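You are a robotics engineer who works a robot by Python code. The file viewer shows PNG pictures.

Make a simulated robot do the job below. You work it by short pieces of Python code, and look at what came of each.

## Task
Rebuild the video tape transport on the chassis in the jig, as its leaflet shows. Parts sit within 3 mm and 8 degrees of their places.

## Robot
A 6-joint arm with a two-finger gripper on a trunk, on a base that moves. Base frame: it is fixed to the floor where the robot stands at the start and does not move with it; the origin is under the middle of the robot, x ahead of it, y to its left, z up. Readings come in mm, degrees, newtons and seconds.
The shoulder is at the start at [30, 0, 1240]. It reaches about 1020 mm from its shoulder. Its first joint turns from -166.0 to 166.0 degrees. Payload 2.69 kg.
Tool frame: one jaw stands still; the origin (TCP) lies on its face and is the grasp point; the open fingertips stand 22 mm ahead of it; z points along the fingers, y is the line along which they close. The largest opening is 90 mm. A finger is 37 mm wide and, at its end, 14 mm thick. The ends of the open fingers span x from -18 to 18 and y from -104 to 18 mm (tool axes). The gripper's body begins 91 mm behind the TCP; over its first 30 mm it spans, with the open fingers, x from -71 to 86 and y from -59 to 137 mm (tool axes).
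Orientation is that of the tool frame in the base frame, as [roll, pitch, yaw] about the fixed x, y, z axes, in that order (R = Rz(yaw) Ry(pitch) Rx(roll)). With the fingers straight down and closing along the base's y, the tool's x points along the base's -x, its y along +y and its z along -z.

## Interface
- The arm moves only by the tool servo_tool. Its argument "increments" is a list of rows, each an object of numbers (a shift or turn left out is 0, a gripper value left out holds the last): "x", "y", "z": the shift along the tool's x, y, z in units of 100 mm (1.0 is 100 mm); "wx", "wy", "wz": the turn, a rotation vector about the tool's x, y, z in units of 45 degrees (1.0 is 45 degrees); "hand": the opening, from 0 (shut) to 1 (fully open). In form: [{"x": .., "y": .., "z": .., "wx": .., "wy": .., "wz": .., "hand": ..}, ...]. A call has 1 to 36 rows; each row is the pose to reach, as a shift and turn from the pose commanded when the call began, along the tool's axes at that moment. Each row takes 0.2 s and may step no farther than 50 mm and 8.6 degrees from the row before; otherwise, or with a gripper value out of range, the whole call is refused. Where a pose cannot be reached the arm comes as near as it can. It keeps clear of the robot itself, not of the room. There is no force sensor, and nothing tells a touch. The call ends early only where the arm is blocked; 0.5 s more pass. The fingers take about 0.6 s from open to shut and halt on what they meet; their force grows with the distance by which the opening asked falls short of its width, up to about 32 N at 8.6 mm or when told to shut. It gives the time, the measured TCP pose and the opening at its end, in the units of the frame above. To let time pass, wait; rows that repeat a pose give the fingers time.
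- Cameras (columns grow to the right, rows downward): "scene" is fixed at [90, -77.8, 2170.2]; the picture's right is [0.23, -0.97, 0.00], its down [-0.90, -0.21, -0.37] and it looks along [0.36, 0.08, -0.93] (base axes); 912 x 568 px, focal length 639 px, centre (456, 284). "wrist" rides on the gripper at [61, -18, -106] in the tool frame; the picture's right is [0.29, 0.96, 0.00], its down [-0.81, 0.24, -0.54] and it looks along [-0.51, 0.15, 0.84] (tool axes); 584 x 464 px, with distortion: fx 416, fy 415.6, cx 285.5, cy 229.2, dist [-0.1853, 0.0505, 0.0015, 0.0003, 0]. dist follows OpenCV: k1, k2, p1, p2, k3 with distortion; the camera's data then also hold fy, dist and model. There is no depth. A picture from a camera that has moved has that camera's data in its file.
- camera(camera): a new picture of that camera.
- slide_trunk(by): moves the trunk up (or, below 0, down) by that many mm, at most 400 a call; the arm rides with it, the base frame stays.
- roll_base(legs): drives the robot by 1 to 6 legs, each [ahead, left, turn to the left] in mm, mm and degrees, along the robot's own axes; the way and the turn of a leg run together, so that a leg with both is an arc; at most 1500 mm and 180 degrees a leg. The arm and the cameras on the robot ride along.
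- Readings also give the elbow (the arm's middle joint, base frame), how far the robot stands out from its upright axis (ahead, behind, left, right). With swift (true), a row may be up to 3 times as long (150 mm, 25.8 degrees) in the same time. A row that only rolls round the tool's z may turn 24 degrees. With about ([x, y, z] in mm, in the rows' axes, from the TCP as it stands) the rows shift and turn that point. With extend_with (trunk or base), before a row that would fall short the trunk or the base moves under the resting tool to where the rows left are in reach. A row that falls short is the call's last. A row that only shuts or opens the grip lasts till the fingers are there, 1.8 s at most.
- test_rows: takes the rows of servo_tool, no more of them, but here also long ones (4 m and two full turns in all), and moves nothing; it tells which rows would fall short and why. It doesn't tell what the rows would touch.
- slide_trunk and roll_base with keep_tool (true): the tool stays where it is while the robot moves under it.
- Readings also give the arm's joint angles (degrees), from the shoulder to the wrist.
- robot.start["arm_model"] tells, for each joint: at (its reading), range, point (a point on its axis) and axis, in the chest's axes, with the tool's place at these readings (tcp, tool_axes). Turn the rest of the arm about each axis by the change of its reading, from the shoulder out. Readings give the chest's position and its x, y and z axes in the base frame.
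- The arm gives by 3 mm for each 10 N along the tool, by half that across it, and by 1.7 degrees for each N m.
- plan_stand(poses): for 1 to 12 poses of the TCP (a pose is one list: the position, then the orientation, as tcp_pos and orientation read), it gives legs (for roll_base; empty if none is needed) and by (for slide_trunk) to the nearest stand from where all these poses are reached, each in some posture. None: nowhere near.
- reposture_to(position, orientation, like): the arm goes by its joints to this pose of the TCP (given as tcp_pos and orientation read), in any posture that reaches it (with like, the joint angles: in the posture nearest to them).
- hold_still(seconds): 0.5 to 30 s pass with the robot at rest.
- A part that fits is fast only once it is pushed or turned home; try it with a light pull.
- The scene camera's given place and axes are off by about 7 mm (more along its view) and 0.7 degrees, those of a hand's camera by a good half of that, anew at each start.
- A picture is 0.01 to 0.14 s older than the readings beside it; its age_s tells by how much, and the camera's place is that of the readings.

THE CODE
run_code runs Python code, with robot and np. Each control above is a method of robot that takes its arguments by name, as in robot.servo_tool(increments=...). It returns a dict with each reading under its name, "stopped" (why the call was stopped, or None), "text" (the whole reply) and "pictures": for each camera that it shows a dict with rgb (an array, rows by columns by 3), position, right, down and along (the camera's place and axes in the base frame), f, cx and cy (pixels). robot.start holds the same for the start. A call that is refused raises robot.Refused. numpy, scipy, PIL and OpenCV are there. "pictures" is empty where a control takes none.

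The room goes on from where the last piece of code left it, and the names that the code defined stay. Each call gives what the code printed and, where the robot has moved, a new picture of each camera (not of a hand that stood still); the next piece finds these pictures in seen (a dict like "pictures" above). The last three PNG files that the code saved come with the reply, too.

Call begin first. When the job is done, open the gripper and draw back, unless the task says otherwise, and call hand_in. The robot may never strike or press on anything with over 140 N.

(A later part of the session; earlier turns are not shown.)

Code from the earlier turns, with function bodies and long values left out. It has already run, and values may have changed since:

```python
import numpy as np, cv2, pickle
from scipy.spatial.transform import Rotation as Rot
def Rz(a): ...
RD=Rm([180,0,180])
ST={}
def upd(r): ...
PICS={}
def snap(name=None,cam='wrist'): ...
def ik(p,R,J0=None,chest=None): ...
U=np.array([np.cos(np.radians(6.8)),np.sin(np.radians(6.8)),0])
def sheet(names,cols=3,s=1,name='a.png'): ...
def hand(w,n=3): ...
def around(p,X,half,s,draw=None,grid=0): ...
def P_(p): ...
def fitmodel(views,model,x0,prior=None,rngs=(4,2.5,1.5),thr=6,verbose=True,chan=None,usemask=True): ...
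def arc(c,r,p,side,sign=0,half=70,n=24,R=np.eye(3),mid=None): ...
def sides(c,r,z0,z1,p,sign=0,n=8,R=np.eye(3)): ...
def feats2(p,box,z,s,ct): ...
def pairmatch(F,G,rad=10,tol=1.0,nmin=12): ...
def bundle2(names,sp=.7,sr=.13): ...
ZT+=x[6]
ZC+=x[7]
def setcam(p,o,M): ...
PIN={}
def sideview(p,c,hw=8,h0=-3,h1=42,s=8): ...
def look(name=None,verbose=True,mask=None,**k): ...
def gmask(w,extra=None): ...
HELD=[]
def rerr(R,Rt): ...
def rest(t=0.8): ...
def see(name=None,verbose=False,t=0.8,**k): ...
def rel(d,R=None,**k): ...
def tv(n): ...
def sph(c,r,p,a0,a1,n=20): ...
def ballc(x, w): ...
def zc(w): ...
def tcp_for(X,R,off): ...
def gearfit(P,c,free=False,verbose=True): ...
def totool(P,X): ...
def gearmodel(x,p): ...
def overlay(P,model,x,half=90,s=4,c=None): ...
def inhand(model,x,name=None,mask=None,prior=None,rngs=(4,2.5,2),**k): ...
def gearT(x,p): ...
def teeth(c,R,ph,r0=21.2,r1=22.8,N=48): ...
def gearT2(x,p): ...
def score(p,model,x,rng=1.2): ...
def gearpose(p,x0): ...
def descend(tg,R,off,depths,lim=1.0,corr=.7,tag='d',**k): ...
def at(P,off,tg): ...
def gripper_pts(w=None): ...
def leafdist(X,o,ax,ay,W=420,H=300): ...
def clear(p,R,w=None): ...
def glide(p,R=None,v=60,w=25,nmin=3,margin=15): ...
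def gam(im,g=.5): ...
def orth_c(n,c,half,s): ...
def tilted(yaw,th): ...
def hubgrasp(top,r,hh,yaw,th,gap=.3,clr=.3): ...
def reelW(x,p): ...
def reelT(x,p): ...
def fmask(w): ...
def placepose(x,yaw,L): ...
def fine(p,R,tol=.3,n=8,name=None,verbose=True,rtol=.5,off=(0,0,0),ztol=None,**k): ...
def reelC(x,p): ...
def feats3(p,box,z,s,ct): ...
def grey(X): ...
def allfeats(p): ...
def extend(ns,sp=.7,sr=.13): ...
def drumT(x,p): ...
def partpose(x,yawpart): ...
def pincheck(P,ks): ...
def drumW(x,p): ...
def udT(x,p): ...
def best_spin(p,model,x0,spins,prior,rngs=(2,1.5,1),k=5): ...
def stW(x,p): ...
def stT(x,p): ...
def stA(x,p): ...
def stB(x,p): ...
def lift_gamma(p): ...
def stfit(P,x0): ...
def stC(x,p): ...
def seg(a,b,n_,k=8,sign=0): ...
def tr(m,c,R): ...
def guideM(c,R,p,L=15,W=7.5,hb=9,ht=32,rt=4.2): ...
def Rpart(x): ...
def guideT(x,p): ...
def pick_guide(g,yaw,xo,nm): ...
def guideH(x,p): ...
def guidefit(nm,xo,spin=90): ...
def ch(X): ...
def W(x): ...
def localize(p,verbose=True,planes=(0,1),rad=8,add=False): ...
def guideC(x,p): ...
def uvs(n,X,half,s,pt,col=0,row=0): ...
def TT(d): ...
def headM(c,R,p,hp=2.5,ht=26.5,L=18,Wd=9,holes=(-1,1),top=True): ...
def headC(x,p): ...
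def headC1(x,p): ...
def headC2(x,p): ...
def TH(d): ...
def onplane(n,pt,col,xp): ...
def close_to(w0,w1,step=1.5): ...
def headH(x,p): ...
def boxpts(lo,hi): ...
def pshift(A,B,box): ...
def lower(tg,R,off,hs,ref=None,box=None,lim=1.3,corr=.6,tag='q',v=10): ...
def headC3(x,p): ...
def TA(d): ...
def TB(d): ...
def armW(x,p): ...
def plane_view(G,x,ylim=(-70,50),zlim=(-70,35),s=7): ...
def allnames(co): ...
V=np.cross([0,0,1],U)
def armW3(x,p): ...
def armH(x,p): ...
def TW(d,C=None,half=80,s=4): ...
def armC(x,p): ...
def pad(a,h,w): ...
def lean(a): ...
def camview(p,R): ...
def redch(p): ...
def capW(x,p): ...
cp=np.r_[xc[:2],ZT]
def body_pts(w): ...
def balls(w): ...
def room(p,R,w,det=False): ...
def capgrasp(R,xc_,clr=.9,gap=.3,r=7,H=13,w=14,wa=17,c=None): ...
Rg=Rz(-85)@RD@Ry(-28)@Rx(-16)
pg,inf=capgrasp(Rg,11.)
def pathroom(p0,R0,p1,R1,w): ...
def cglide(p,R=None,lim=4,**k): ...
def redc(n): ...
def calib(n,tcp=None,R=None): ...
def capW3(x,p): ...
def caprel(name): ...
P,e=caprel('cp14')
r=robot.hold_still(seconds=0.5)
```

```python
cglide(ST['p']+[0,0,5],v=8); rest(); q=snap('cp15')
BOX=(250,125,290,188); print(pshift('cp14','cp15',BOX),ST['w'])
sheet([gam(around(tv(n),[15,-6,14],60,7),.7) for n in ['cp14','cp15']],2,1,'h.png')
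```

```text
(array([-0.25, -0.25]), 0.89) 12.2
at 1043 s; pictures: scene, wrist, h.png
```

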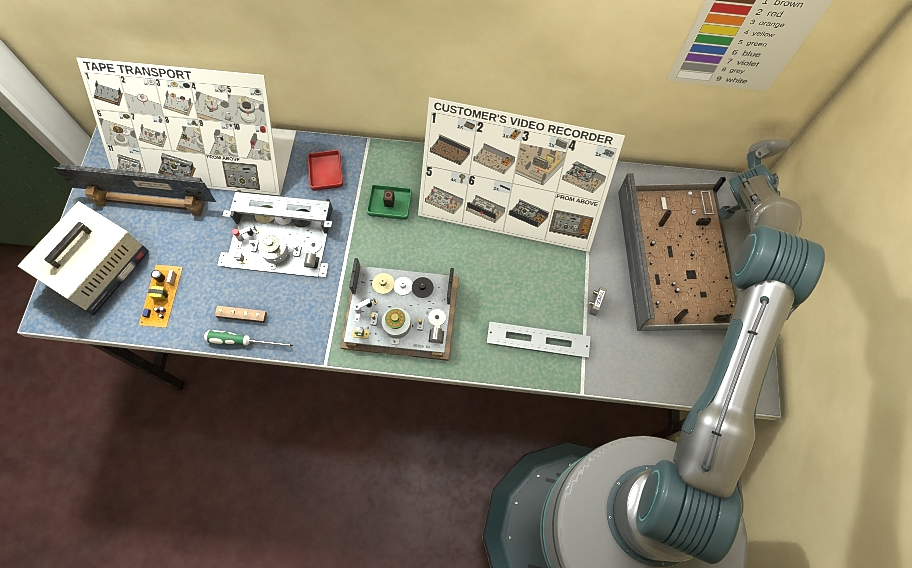

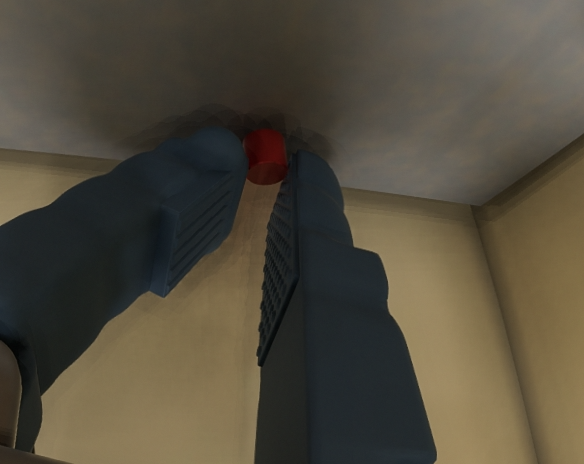

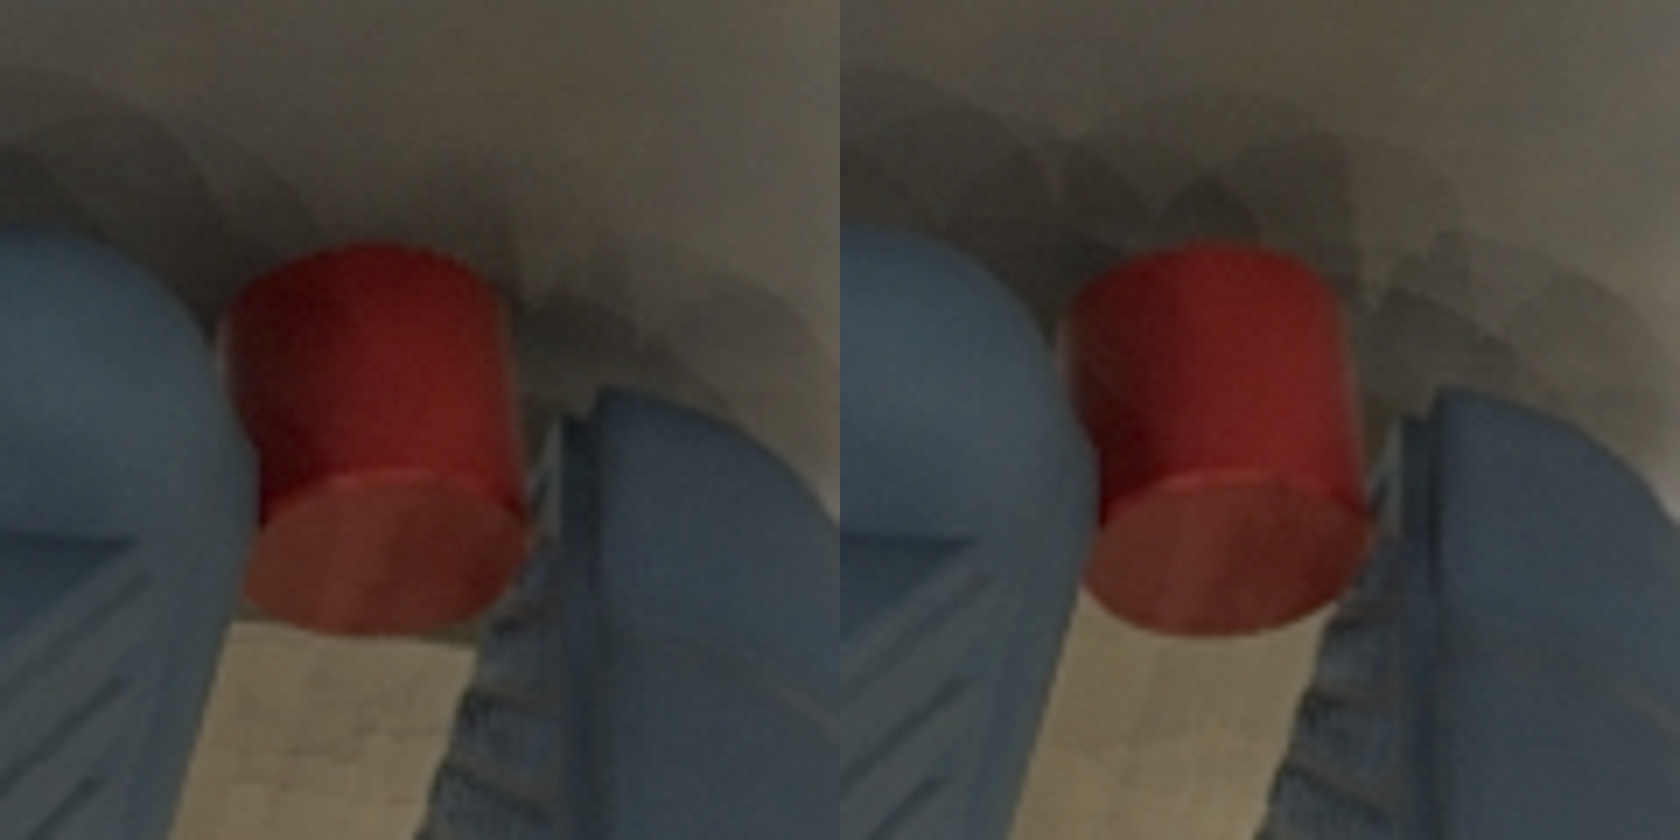

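```python
cglide(ST['p']+V*15-U*10,v=40)
robot.hold_still(seconds=6); q=snap('cp16'); print(pshift('cp15','cp16',BOX),ST['w'])
P=PICS['cp14']; pos=P['Rv'].T@(np.array([P['cap'][0],P['cap'][1],ZT+P['cap'][2]])-P['tv']); ax=P['Rv'].T@[0,0,1]; print(pos,ax)
R0c=P['Rv'].T   # cap axes in the tool frame as picked
def capR(x): return R0c@Rot.from_rotvec(np.radians([x[3],x[4],0])).as_matrix()
def capH(x,p):
    c=np.array(x[:3]); R=capR(x); ct=c+R[:,2]*x[6]
    return [arc(c,x[5],p,1,-1,75,24,R),arc(ct,x[5]-.2,p,-1,-1,65,24,R),sides(c,x[5],1.5,5,p,-1,5,R)]
pq=redch(tv('cp16')); xC=fitmodel([pq],capH,np.r_[pos,0,0,6.7,13.05],prior=[.7,.7,.7,3,3,.1,.15],rngs=(3,2,1.5),usemask=False)
sheet([gam(overlay(tv(n),capH,xC,45,9,c=[15,-6,14]),.7) for n in ['cp15','cp16']],2,1,'h.png')
```

```text
(array([0., 0.]), 0.97) 12.2
[16.54 -9.4  19.03] [-0.47  0.25 -0.85]
fit [16.58 -9.46 18.94 -0.67 -0.35  6.69 13.11] sd [0.28 0.08 0.59 1.72 0.96 0.05 0.13] n 57 med 0.12
at 1050 s; pictures: scene, wrist, h.png
```

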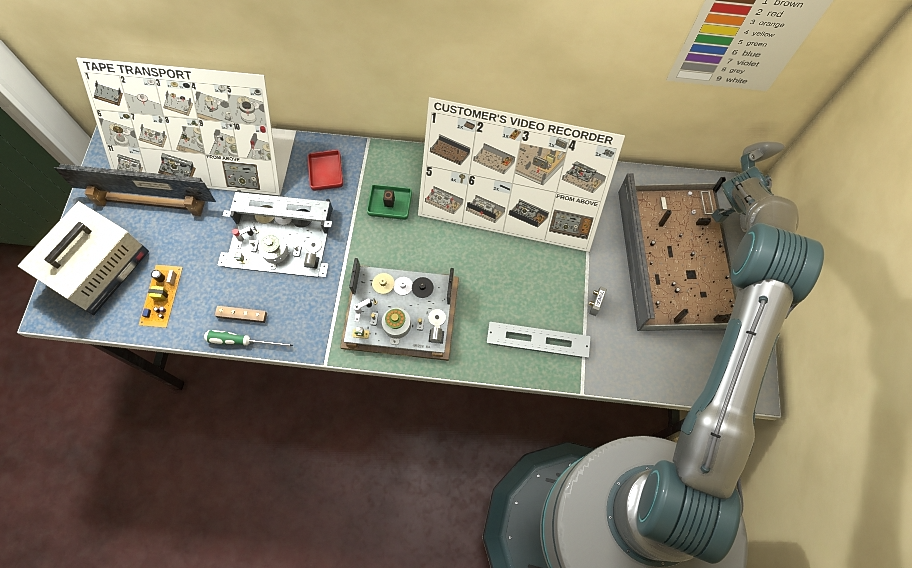

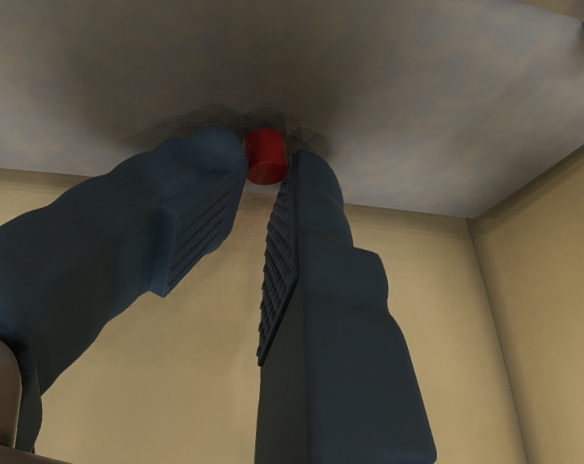

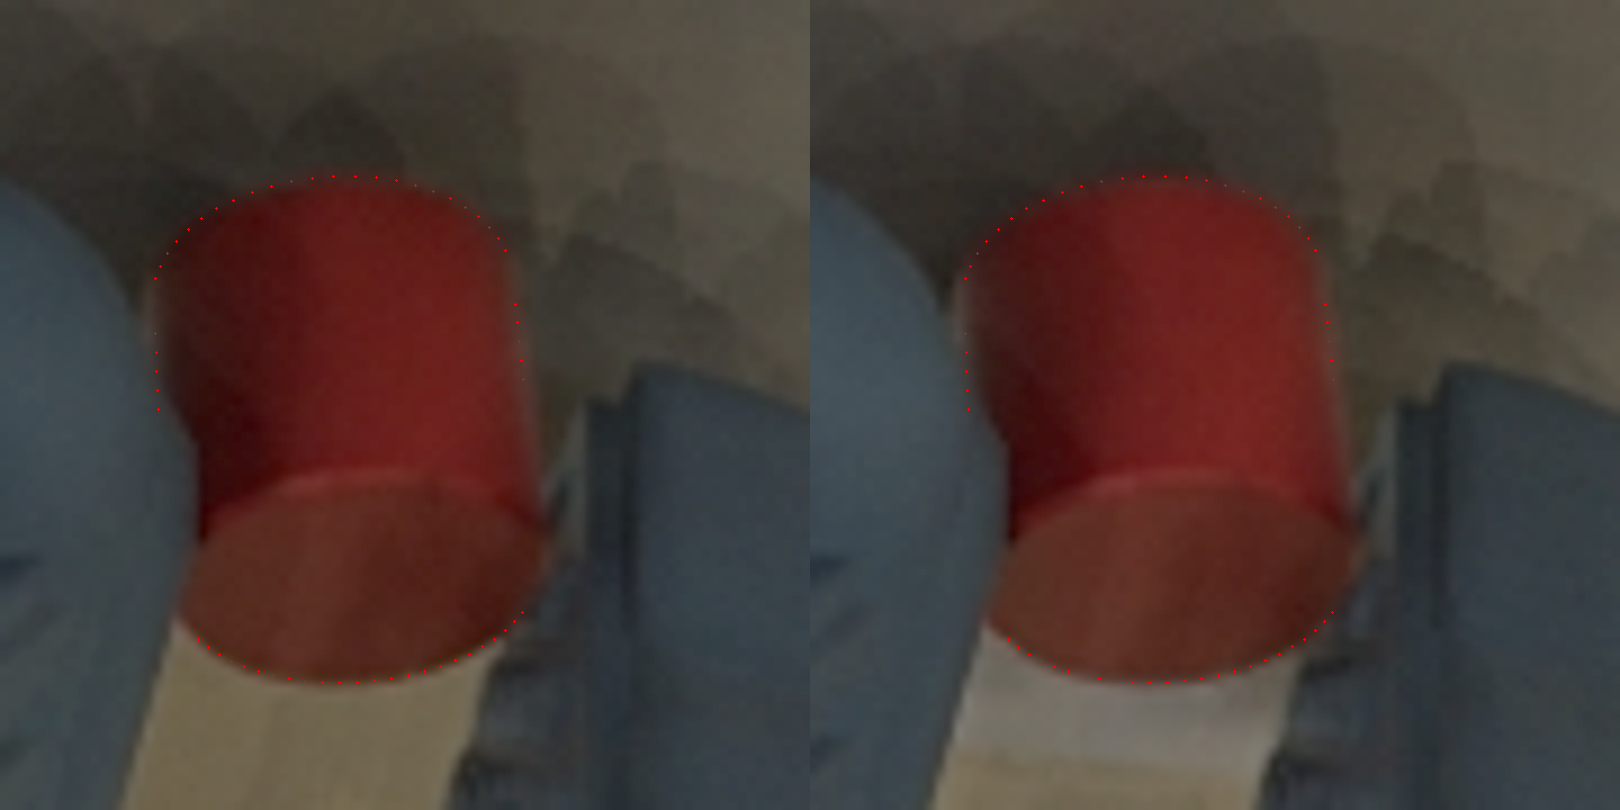

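```python
off=np.array(xC[:3]); HELD[:]=[off+boxpts((-8,-8,0),(8,8,14))@capR(xC).T]
Rg0=ST['R'].copy(); Rcar=Rz(60)@Rg
cglide(ST['p']+[0,0,50],v=40)
cglide(np.array([890,-555,925]),Rg,v=70,lim=10)
cglide(np.array([760,-500,960]),Rz(25)@Rg,v=80,w=20,lim=15)
print(ST['r']['joint angles'])
for s_ in np.linspace(0,1,7): print(clear(np.array([627,-414,965])*(1-s_)+s_*np.array([422,200,965]),Rcar,13))
glide(np.array([627,-414,965]),Rcar,v=80,w=20)
rest(); q=snap('cp17'); print(pshift('cp15','cp17',BOX),ST['w'],ST['r']['joint angles'],ST['r']['stands out'])
```

```text
[3.2, 25.0, 0.0, 123.8, -83.3, 13.1, 132.4]
{'leaf1': np.float64(853.0), 'leaf2': np.float64(257.0), 'back': np.float64(392.0), 'right': np.float64(190.0)}
{'leaf1': np.float64(767.0), 'leaf2': np.float64(236.0), 'back': np.float64(414.0), 'right': np.float64(296.0)}
{'leaf1': np.float64(688.0), 'leaf2': np.float64(256.0), 'back': np.float64(436.0), 'right': np.float64(402.0)}
{'leaf1': np.float64(618.0), 'leaf2': np.float64(285.0), 'back': np.float64(458.0), 'right': np.float64(507.0)}
{'leaf1': np.float64(558.0), 'leaf2': np.float64(315.0), 'back': np.float64(480.0), 'right': np.float64(613.0)}
{'leaf1': np.float64(507.0), 'leaf2': np.float64(344.0), 'back': np.float64(501.0), 'right': np.float64(719.0)}
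{'leaf1': np.float64(475.0), 'leaf2': np.float64(374.0), 'back': np.float64(523.0), 'right': np.float64(824.0)}
Traceback (most recent call last):
  File "code161", line 8, in <module>
    glide(np.array([627,-414,965]),Rcar,v=80,w=20)
    ~~~~~^^^^^^^^^^^^^^^^^^^^^^^^^^^^^^^^^^^^^^^^^
Exception: would fall short: row 6, 7, 8, 9, 10 (row 6: joint 6 at its end (1 is at the shoulder); short by 25.0 mm and 6.0 degrees; the last pose is in reach with the trunk moved by -50.0 mm; with extend_with the robot looks for a place from which the rows are in reach)
at 1056 s; pictures: scene, wrist
```

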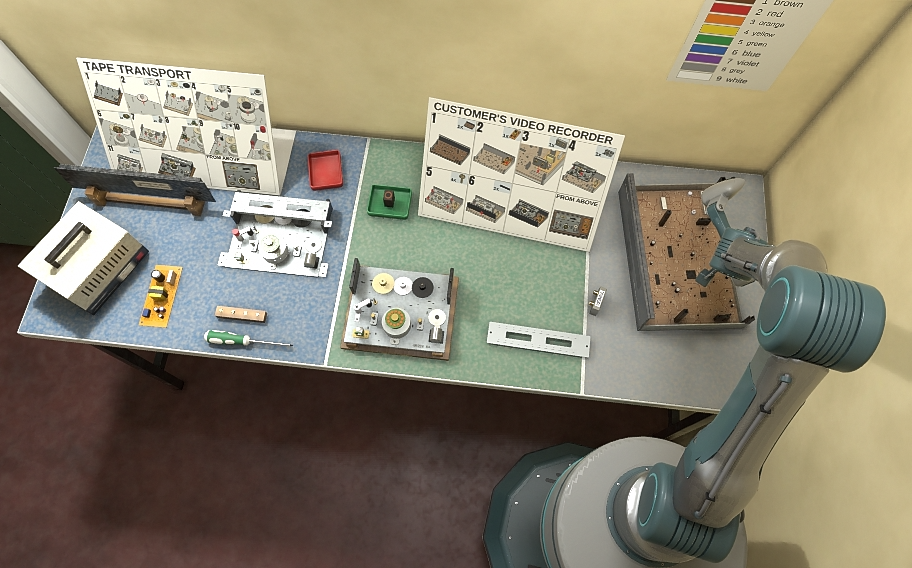

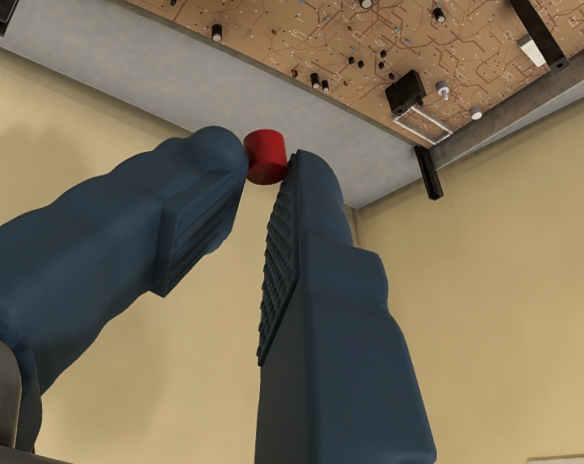

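```python
rest(); q=snap('cp17'); print(pshift('cp15','cp17',BOX),ST['w'])
J0=np.array(ST['r']['joint angles']); tg=np.r_[PIN['post'][:2],ZC+30]
for bx,by in [(-85,200),(-85,280),(-120,200),(-85,120)]:
    for ps in (-15,0,15,25):
        R_=Rz(ps)@Rg; p_=tcp_for(tg,R_,off); d=np.array([177-bx,-414-by,0])
        J,e=ik(p_+d,R_,J0); J2,e2=ik(p_+d+[0,0,80],R_,J0); print(bx,by,ps,J.round(),round(e,1),J2.round())
for y_ in np.linspace(-500,120,6): print(clear(np.array([498,y_,960]),ST['R'],13))
```

```text
(array([-2.75,  5.  ]), 0.58) 12.2
-85 200 -15 [-18.  43.   0. 106. -53.  41. 157.] 0.0 [-18.  35.   0. 106. -46.  47. 148.]
-85 200 0 [-17.  41.   0. 112. -66.  33. 156.] 0.0 [-17.  32.   0. 112. -54.  38. 142.]
-85 200 15 [-15.  39.   0. 117. -83.  25. 158.] 0.0 [-15.  29.   0. 117. -64.  28. 137.]
-85 200 25 [-13.  38.   0. 120. -98.  21. 163.] 0.0 [-13.  28.   0. 120. -72.  22. 135.]
-85 280 -15 [ -9.  42.   0. 110. -60.  37. 157.] 0.0 [ -9.  33.   0. 110. -51.  42. 145.]
-85 280 0 [ -8.  40.   0. 115. -75.  29. 157.] 0.0 [ -8.  30.   0. 115. -60.  32. 140.]
-85 280 15 [ -5.  38.   0. 120. -95.  21. 162.] 0.0 [ -5.  28.   0. 120. -70.  23. 135.]
-85 280 25 [  -3.   37.    0.  122. -113.   17.  169.] 0.0 [ -3.  27.   0. 122. -79.  16. 133.]
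-120 200 -15 [-17.  46.   0.  99. -50.  43. 152.] 0.0 [-17.  38.   0.  99. -44.  49. 144.]
-120 200 0 [-16.  44.   0. 106. -61.  34. 149.] 0.0 [-16.  35.   0. 105. -52.  39. 137.]
-120 200 15 [-14.  41.   0. 111. -76.  26. 149.] 0.0 [-14.  32.   0. 111. -59.  29. 131.]
-120 200 25 [-13.  40.   0. 114. -88.  20. 152.] 0.0 [-12.  31.   0. 114. -65.  22. 126.]
-85 120 -15 [-25.  46.   0. 100. -47.  47. 158.] 0.0 [-25.  38.   0. 100. -42.  52. 150.]
-85 120 0 [-25.  43.   0. 107. -57.  38. 155.] 0.0 [-25.  35.   0. 107. -49.  43. 144.]
-85 120 15 [-24.  41.   0. 112. -71.  30. 154.] 0.0 [-24.  32.   0. 112. -57.  34. 138.]
-85 120 25 [-23.  40.   0. 116. -83.  24. 156.] 0.0 [-23.  30.   0. 116. -64.  27. 134.]
{'leaf1': np.float64(951.0), 'leaf2': np.float64(353.0), 'back': np.float64(473.0), 'right': np.float64(154.0)}
{'leaf1': np.float64(835.0), 'leaf2': np.float64(325.0), 'back': np.float64(458.0), 'right': np.float64(277.0)}
{'leaf1': np.float64(721.0), 'leaf2': np.float64(307.0), 'back': np.float64(444.0), 'right': np.float64(400.0)}
{'leaf1': np.float64(612.0), 'leaf2': np.float64(306.0), 'back': np.float64(429.0), 'right': np.float64(523.0)}
{'leaf1': np.float64(509.0), 'leaf2': np.float64(306.0), 'back': np.float64(414.0), 'right': np.float64(646.0)}
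{'leaf1': np.float64(418.0), 'leaf2': np.float64(306.0), 'back': np.float64(399.0), 'right': np.float64(769.0)}
at 1057 s; pictures: scene, wrist
```

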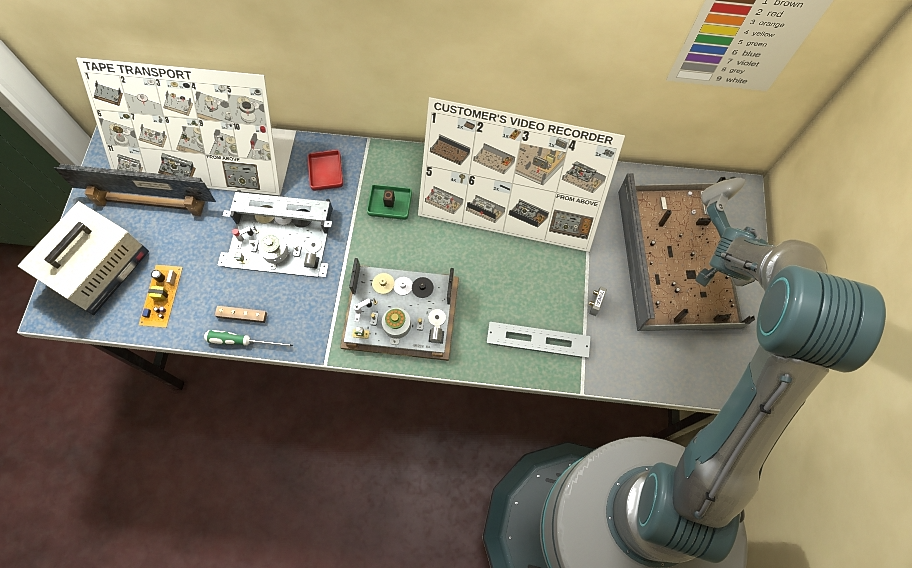

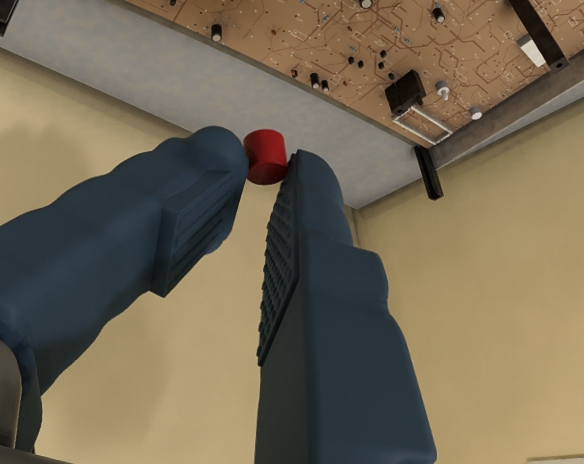

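```python
def capfit(n,x=None,**k):
    return fitmodel([redch(tv(n))],capH,xC if x is None else x,prior=[.7,.7,.4,3,3,.2,.15],rngs=(3,2,1.5),usemask=False,**k)
capfit('cp17')
for bx,by in [(-30,120),(-30,60),(-30,0)]:
    for ps in (0,15,25):
        R_=Rz(ps)@Rg; p_=tcp_for(tg,R_,off); d=np.array([177-bx,-414-by,0])
        J,e=ik(p_+d,R_,J0); J2,e2=ik(p_+d+[0,0,80],R_,J0); print(bx,by,ps,J.round(),round(e,1),J2.round())
r=robot.roll_base(legs=[[-205,0,0],[0,455,0]]); upd(r); print(r['stopped'],r['robot x, y, heading'],ST['p'])
P=see('cp18',True); capfit('cp18'); print(ST['w'])
```

```text
fit [16.6  -9.41 19.04  2.5   0.45  6.59 13.  ] sd [0.21 0.07 0.38 1.51 0.84 0.05 0.13] n 58 med 0.11
-30 120 0 [-28.  39.   0. 116. -62.  36. 164.] 0.0 [-28.  30.   0. 116. -52.  42. 151.]
-30 120 15 [-27.  37.   0. 122. -78.  29. 165.] 0.0 [-27.  27.   0. 121. -62.  33. 147.]
-30 120 25 [-26.  36.   0. 125. -92.  25. 169.] 0.0 [-26.  25.   0. 125. -70.  27. 145.]
-30 60 0 [-34.  42.   0. 110. -55.  40. 161.] 0.0 [-34.  33.   0. 110. -47.  46. 151.]
-30 60 15 [-33.  39.   0. 116. -68.  33. 161.] 0.0 [-33.  30.   0. 116. -56.  37. 146.]
-30 60 25 [-32.  38.   0. 120. -80.  28. 162.] 0.0 [-32.  28.   0. 119. -63.  31. 143.]
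-30 0 0 [-39.  45.   0. 103. -48.  45. 159.] 0.0 [-39.  36.   0. 103. -43.  51. 151.]
-30 0 15 [-39.  42.   0. 109. -60.  37. 156.] 0.0 [-39.  33.   0. 109. -51.  42. 145.]
-30 0 25 [-38.  40.   0. 113. -69.  31. 156.] 0.0 [-38.  31.   0. 113. -56.  35. 141.]
None [-15.4, 54.5, -0.6] [562.8 -38.4 960.7]
loc [562.34 -38.85 960.06] dev [-0.46 -0.55 -0.64 -0.05 -0.02 -0.24] sd [0.12 0.13 0.11] [303, 0] [329, 0] e 0.20
fit [16.59 -9.29 19.03  2.41 -0.99  6.56 13.02] sd [0.22 0.07 0.38 1.57 0.86 0.05 0.13] n 57 med 0.11
12.2
at 1062 s; pictures: scene, wrist
```

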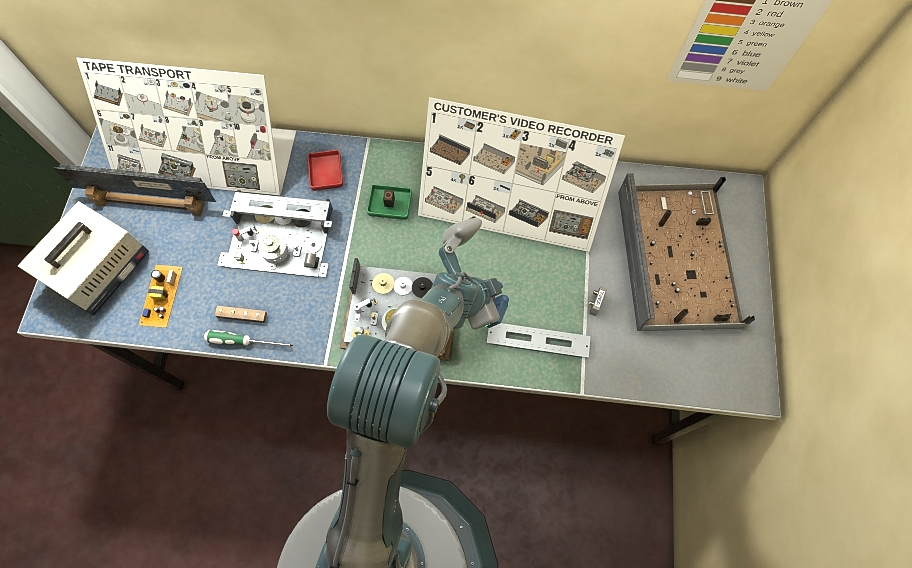

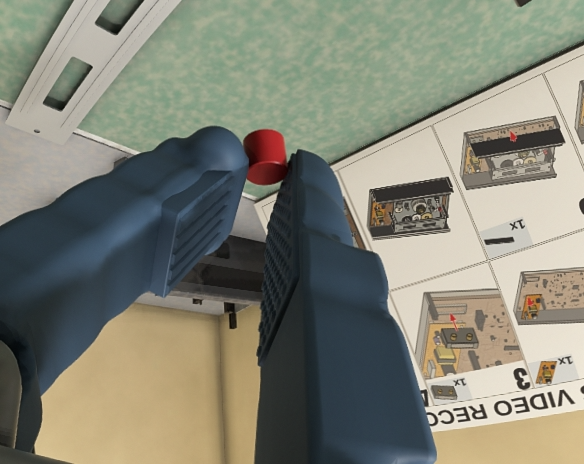

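```python
Rp=Rz(10)@Rg
glide(np.r_[tcp_for(tg,Rp,off)[:2],955],Rp,v=90,w=20)
glide(tcp_for(tg+[0,0,40],Rp,off),Rp,v=50)
P=see('cp19',True); print(at(P,off,tg),ST['r']['joint angles'])
def grn(p):
    q=dict(p); g=p['rgb'][...,1]; q['rgb']=np.dstack([g,g,g]); return q
def capG(x,p):
    c=np.array(x[:3]); R=capR(x); ct=c+R[:,2]*x[6]
    return [arc(c,x[5]-x[7],p,1,1,60,24,R),arc(ct,x[5]-x[7],p,-1,1,40,24,R),sides(c,x[5],1.2,4,p,1,6,R),arc(ct,x[5]-x[7],p,1,0,45,12,R)]
xs=[]
for n in ['cp17','cp18','cp19']:
    xs.append(fitmodel([grn(tv(n))],capG,np.r_[xC[:5],7,13,.2],prior=[.7,.7,.4,3,3,.2,.1,.3],rngs=(3,2,1.5),usemask=False))
sheet([gam(overlay(tv(n),capG,x_,42,7,c=[15,-6,14]),.7) for n,x_ in zip(['cp17','cp18','cp19'],xs)],3,1,'h.png')
```

```text
loc [507.39 241.69 913.8 ] dev [-0.01 -0.21 -0.3  -0.14 -0.02 -0.2 ] sd [0.13 0.15 0.15] [123, 0] [143, 2] e 0.16
[ 0.75 -2.98 39.97] [-35.3, 34.6, 0.0, 115.7, -58.2, 37.3, 155.3]
fit [16.51 -9.36 19.02  1.3  -0.53  6.76 12.97  0.04] sd [0.16 0.06 0.38 0.66 0.5  0.06 0.08 0.08] n 68 med 0.1
fit [16.46 -9.38 19.04  1.08 -1.07  6.77 12.96  0.05] sd [0.16 0.05 0.38 0.66 0.45 0.06 0.08 0.08] n 72 med 0.12
fit [16.43 -9.31 18.99  1.22 -2.52  6.82 12.98  0.07] sd [0.17 0.06 0.38 0.64 0.57 0.07 0.08 0.09] n 56 med 0.21
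at 1069 s; pictures: scene, wrist, h.png
```

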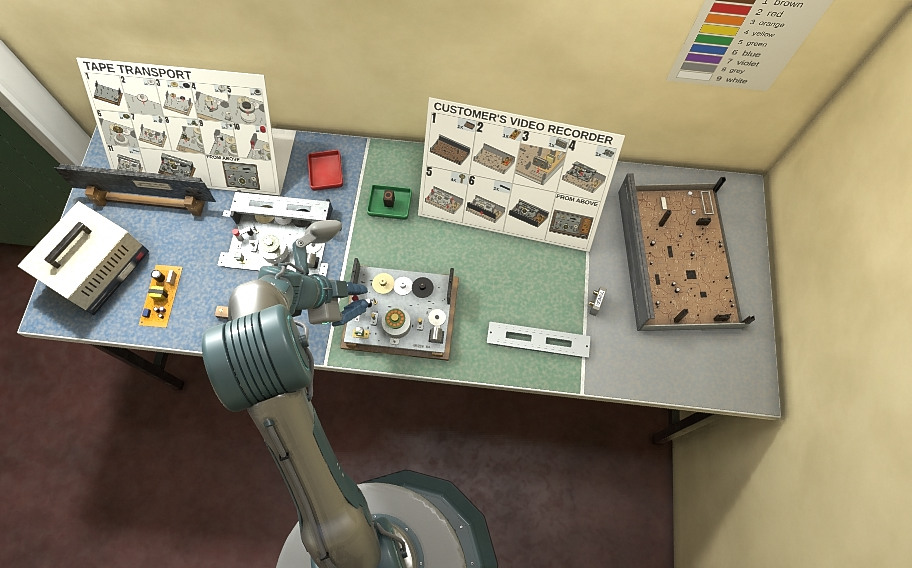

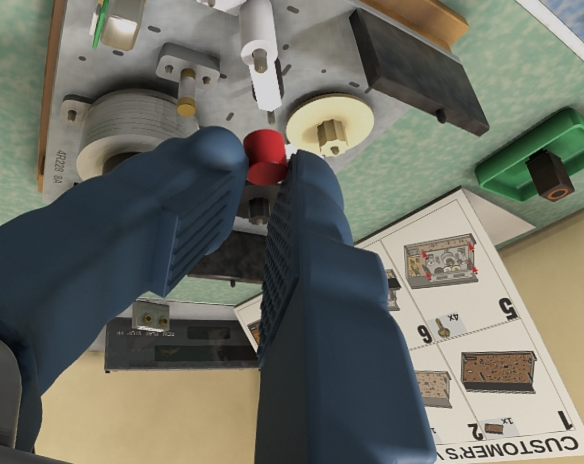

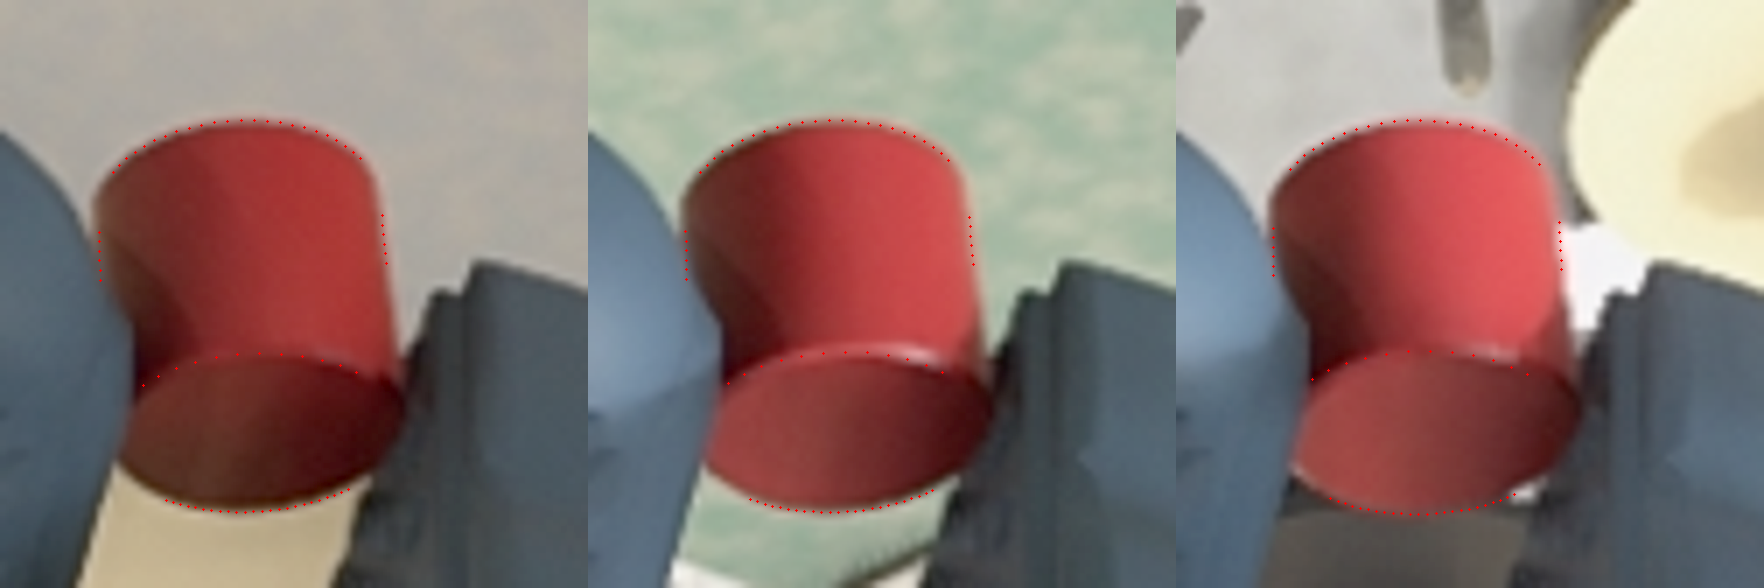

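```python
off=np.array([16.5,-9.37,19.0]); xC[:3]=off; xC[3]=.7; xC[4]=-.5
Rp=Rz(10)@capR(xC).T; print(np.degrees(Rot.from_matrix(Rp@(Rz(10)@Rg).T).as_rotvec()))
P=fine(tg+[0,0,20],Rp,tol=.5,off=off,ztol=1,rtol=.5,name='cp20',n=4)
def postM(x,p):
    c=np.array([PIN['post'][0]+x[0],PIN['post'][1]+x[1],ZC+30+x[2]]); return [sides(c,2.45,2,7,p,0,8),arc(c,7.05,p,1,0,70,20),sides(c,7.05,-22,-4,p,0,10)]
xq=fitmodel([P],postM,[0,0,0],prior=[1,1,.2],rngs=(2,1.5),usemask=False)
P2=fine(tg+[0,0,12],Rp,tol=.35,off=off,ztol=.7,rtol=.5,name='cp21',n=10); print(at(P2,off,tg))
sheet([overlay(q,postM,np.zeros(3),70,6,c=tg+[0,0,12]) for q in (P,P2)],2,1,'h.png')
```

```text
[-1.03  0.16  0.3 ]
fine err [-0.09 -0.65 -0.45] [-0.1   0.19 -0.19] n [75, 2] sd [0.12 0.16 0.15] it 4 
fit [-0.3   0.24 -0.06] sd [0.13 0.17 0.19] n 49 med 0.15
fine err [-0.22 -0.06  0.49] [-0.1   0.18 -0.2 ] n [49, 2] sd [0.12 0.18 0.15] it 4 
[-0.22 -0.06 12.49]
at 1083 s; pictures: scene, wrist, h.png
```

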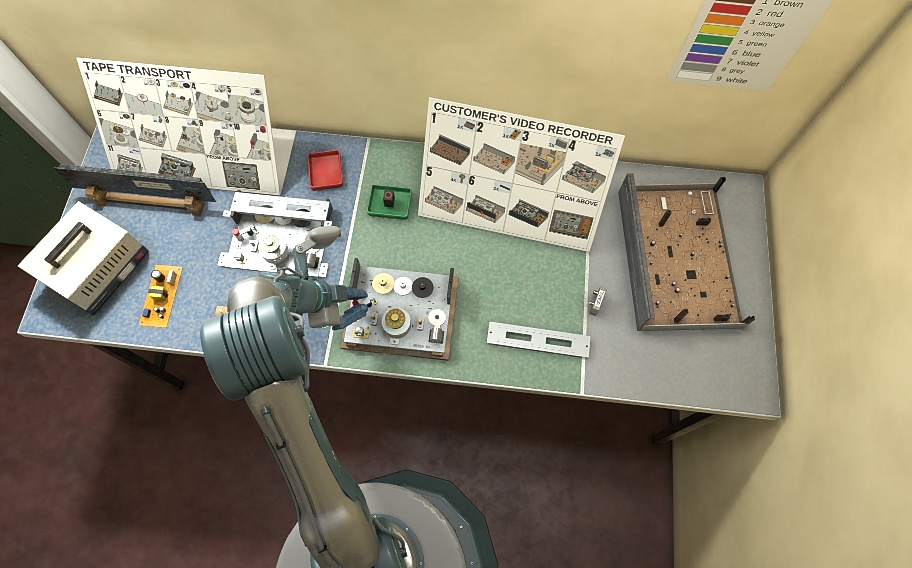

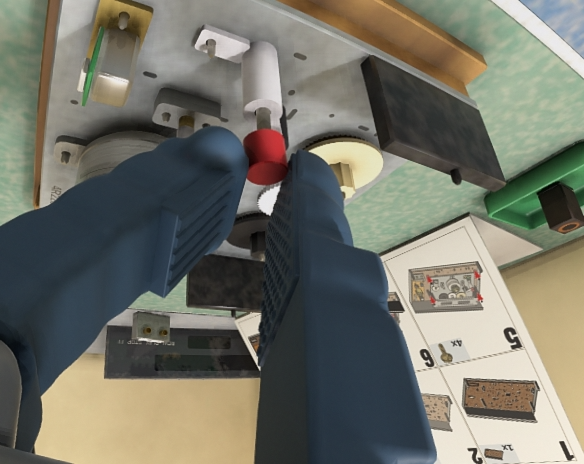

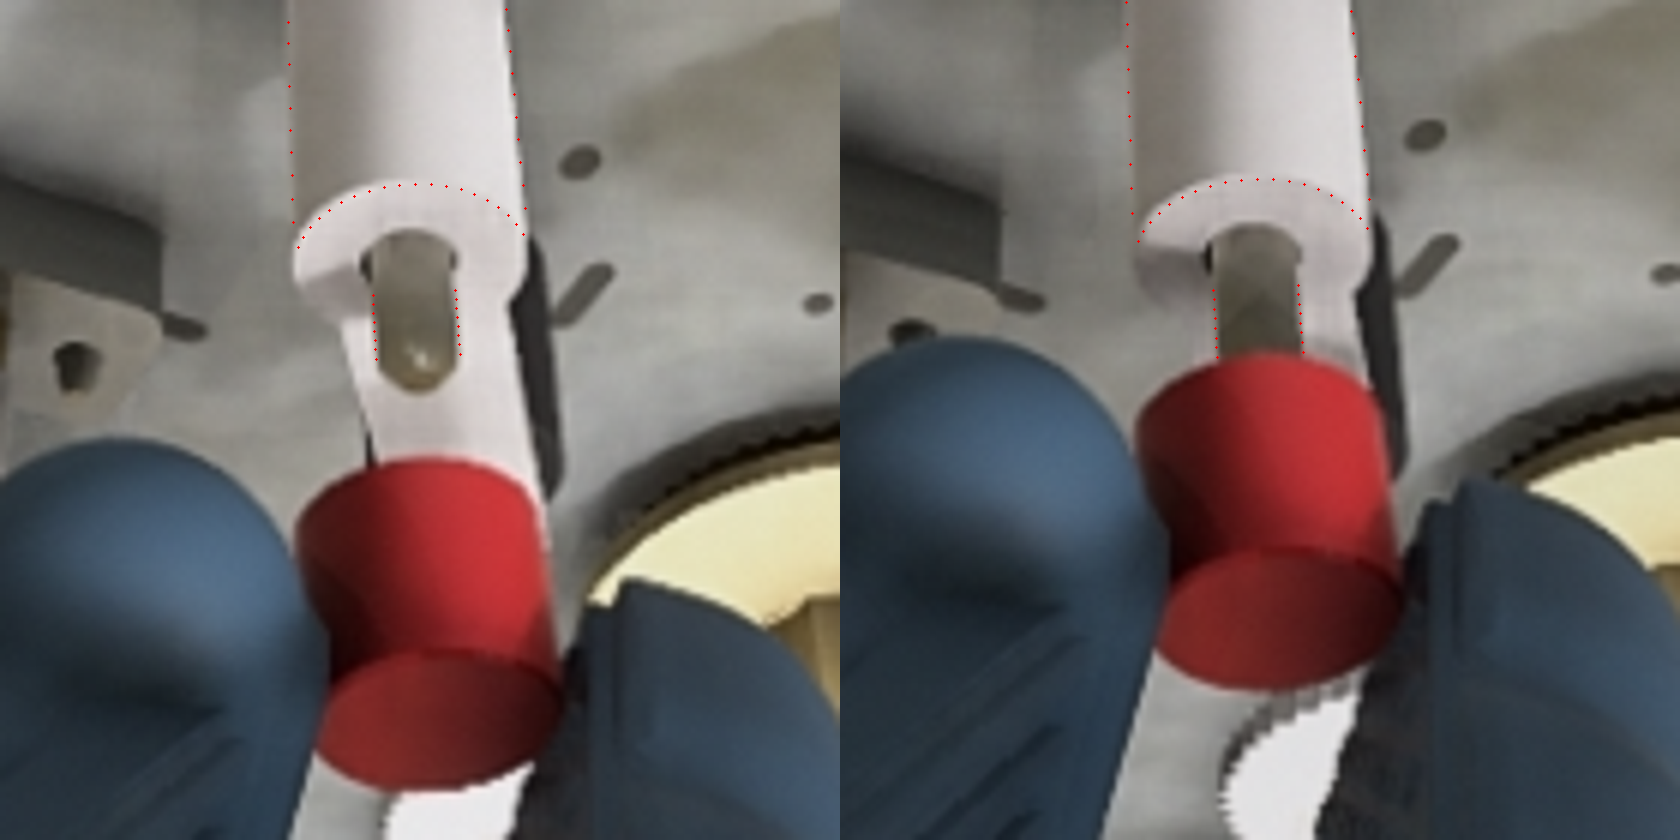

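```python
_pshift=pshift
def pshift(A,B,box): return _pshift(redch(P_(A)),redch(P_(B)),box)
BOX=(242,122,292,192)
print(pshift('cp15','cp21',BOX))
tg=tg+[-.1,.1,0]
Ps=lower(tg,Rp,off,[9.5,7.5,5,2.5],'cp21',BOX,tag='cq',lim=1.4,v=8)
sheet([around(tv(P),[17,-8,18],55,4) for P in Ps],4,1,'h.png')
```

```text
(array([0.25, 0.25]), 0.98)
9.5 at [-0.16  0.27  9.34] shift px (array([0., 0.]), 1.0) w 12.2
7.5 at [ 0.2  -0.34  7.5 ] shift px (array([0., 0.]), 1.0) w 12.2
5 at [0.13 0.22 5.1 ] shift px (array([ 0.25, -0.5 ]), 0.99) w 12.2
2.5 at [-0.11  0.47  2.64] shift px (array([ 0.25, -0.5 ]), 0.99) w 12.2
at 1089 s; pictures: scene, wrist, h.png
```

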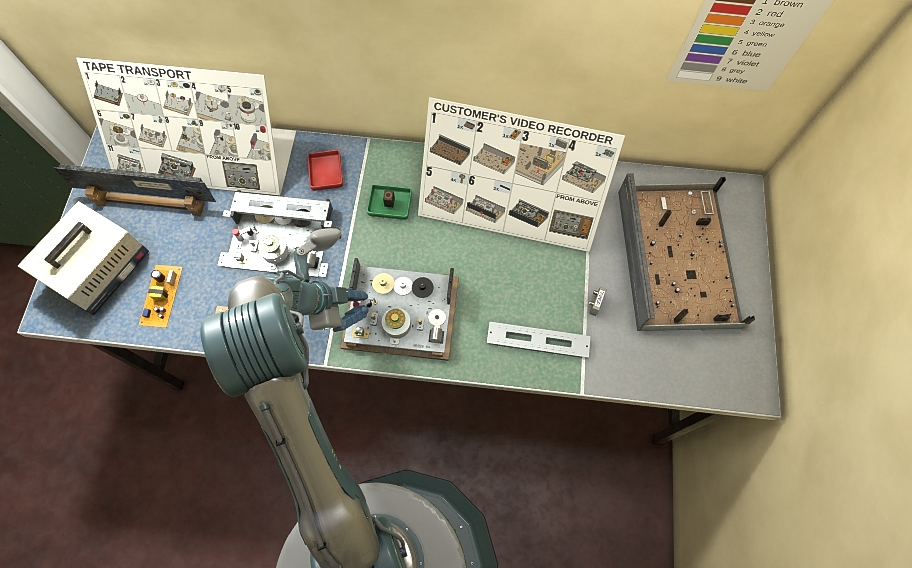

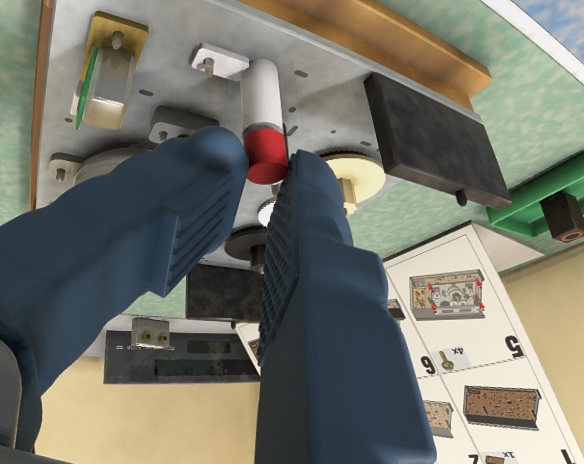

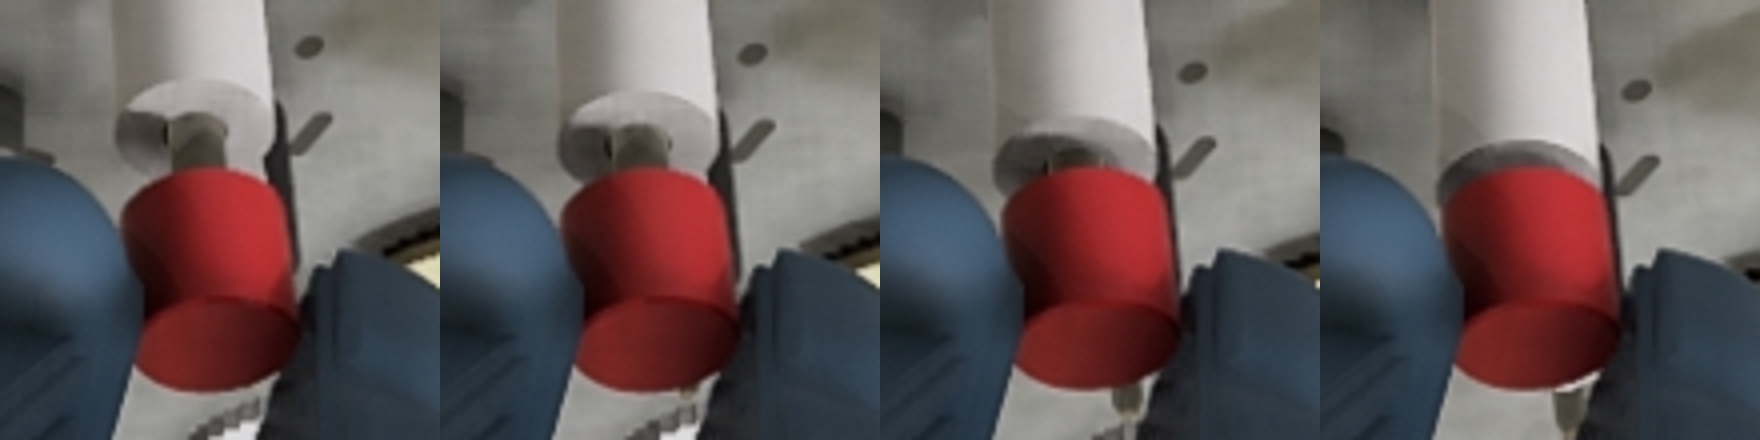

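```python
Ps=lower(tg,Rp,off,[1.0,0.0],'cp21',BOX,tag='cr_',lim=1.4,v=8)
sheet([around(tv(P),[17,-8,18],55,6) for P in Ps],2,1,'h.png')
```

```text
1.0 at [ 0.41 -0.61  0.68] shift px (array([ 0. , -0.5]), 0.99) w 12.2
0.0 at [-0.49  0.5   0.64] shift px (array([ 0.  , -0.25]), 0.99) w 12.2
at 1093 s; pictures: scene, wrist, h.png
```

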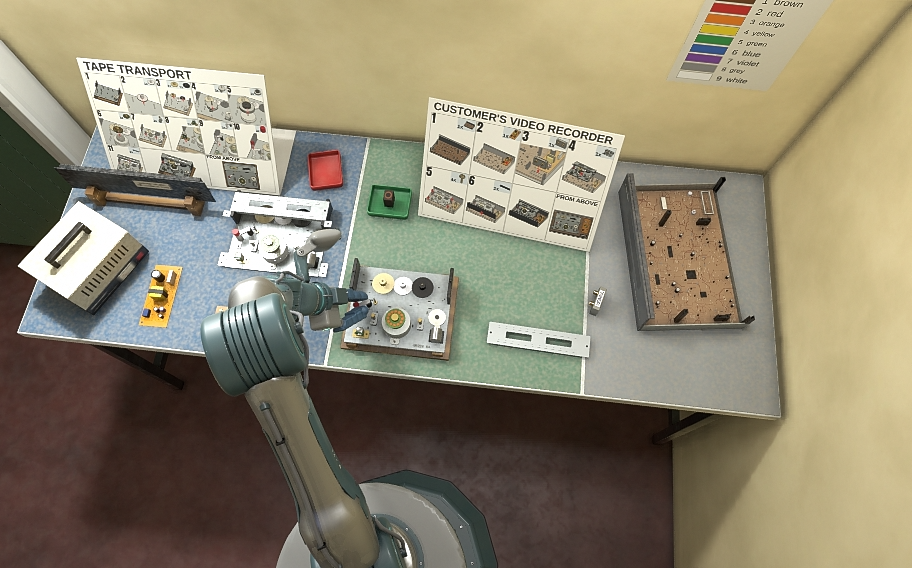

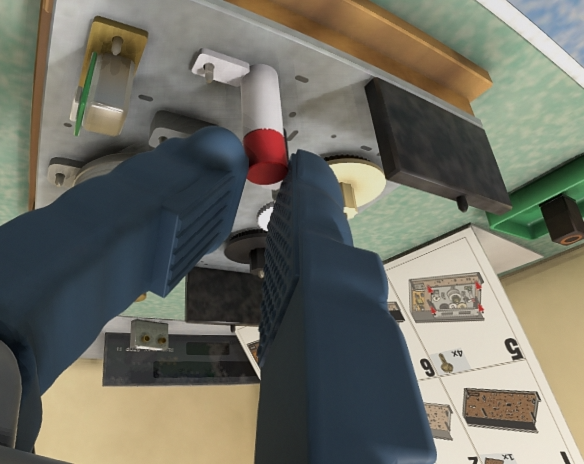

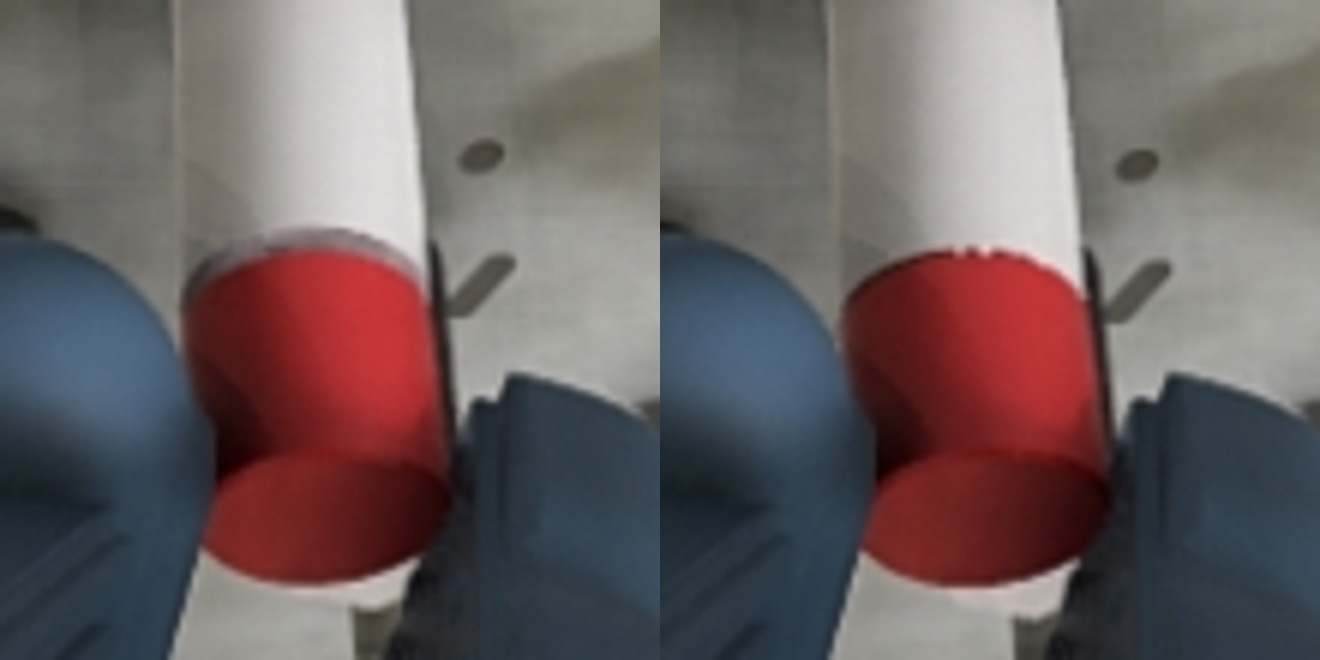

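```python
hand(18,4); HELD[:]=[]; print(ST['w'])
glide(ST['p']+[0.7,0.2,4],v=10)
glide(ST['p']+np.array([0,0,60]),v=40)
hand(60,4)
P=see('cap_done',True)
def capZ(x,p):
    c=np.array(x[:3]); return [arc(c,6.7,p,1,-1,80,20),arc(c+[0,0,13],6.7,p,-1,-1,80,20),sides(c,6.7,2,11,p,-1,6)]
glide(np.array([500,215,965]),Rz(-45)@RD,v=60,w=25)
P2=see('cap_done2',True)
xq=fitmodel([redch(P),redch(P2)],capZ,tg,prior=[2,2,2],rngs=(3,2,1.5),usemask=False); print(ch(xq))
sheet([overlay(q,capZ,xq,50,7,c=tg) for q in (P,P2)],2,1,'h.png')
```

```text
17.9
loc [507.1  244.26 937.64] dev [-0.1  -1.34  0.14 -0.06  0.01 -0.12] sd [0.09 0.11 0.11] [156, 11] [193, 17] e 0.18
loc [498.99 217.11 965.64] dev [-1.01  0.51  0.74 -0.   -0.03  0.01] sd [0.04 0.06 0.07] [570, 16] [642, 21] e 0.18
fit [501.73 248.4  847.9 ] sd [0.07 0.06 0.14] n 98 med 0.19
[23.96 90.   30.23]
at 1102 s; pictures: scene, wrist, h.png
```

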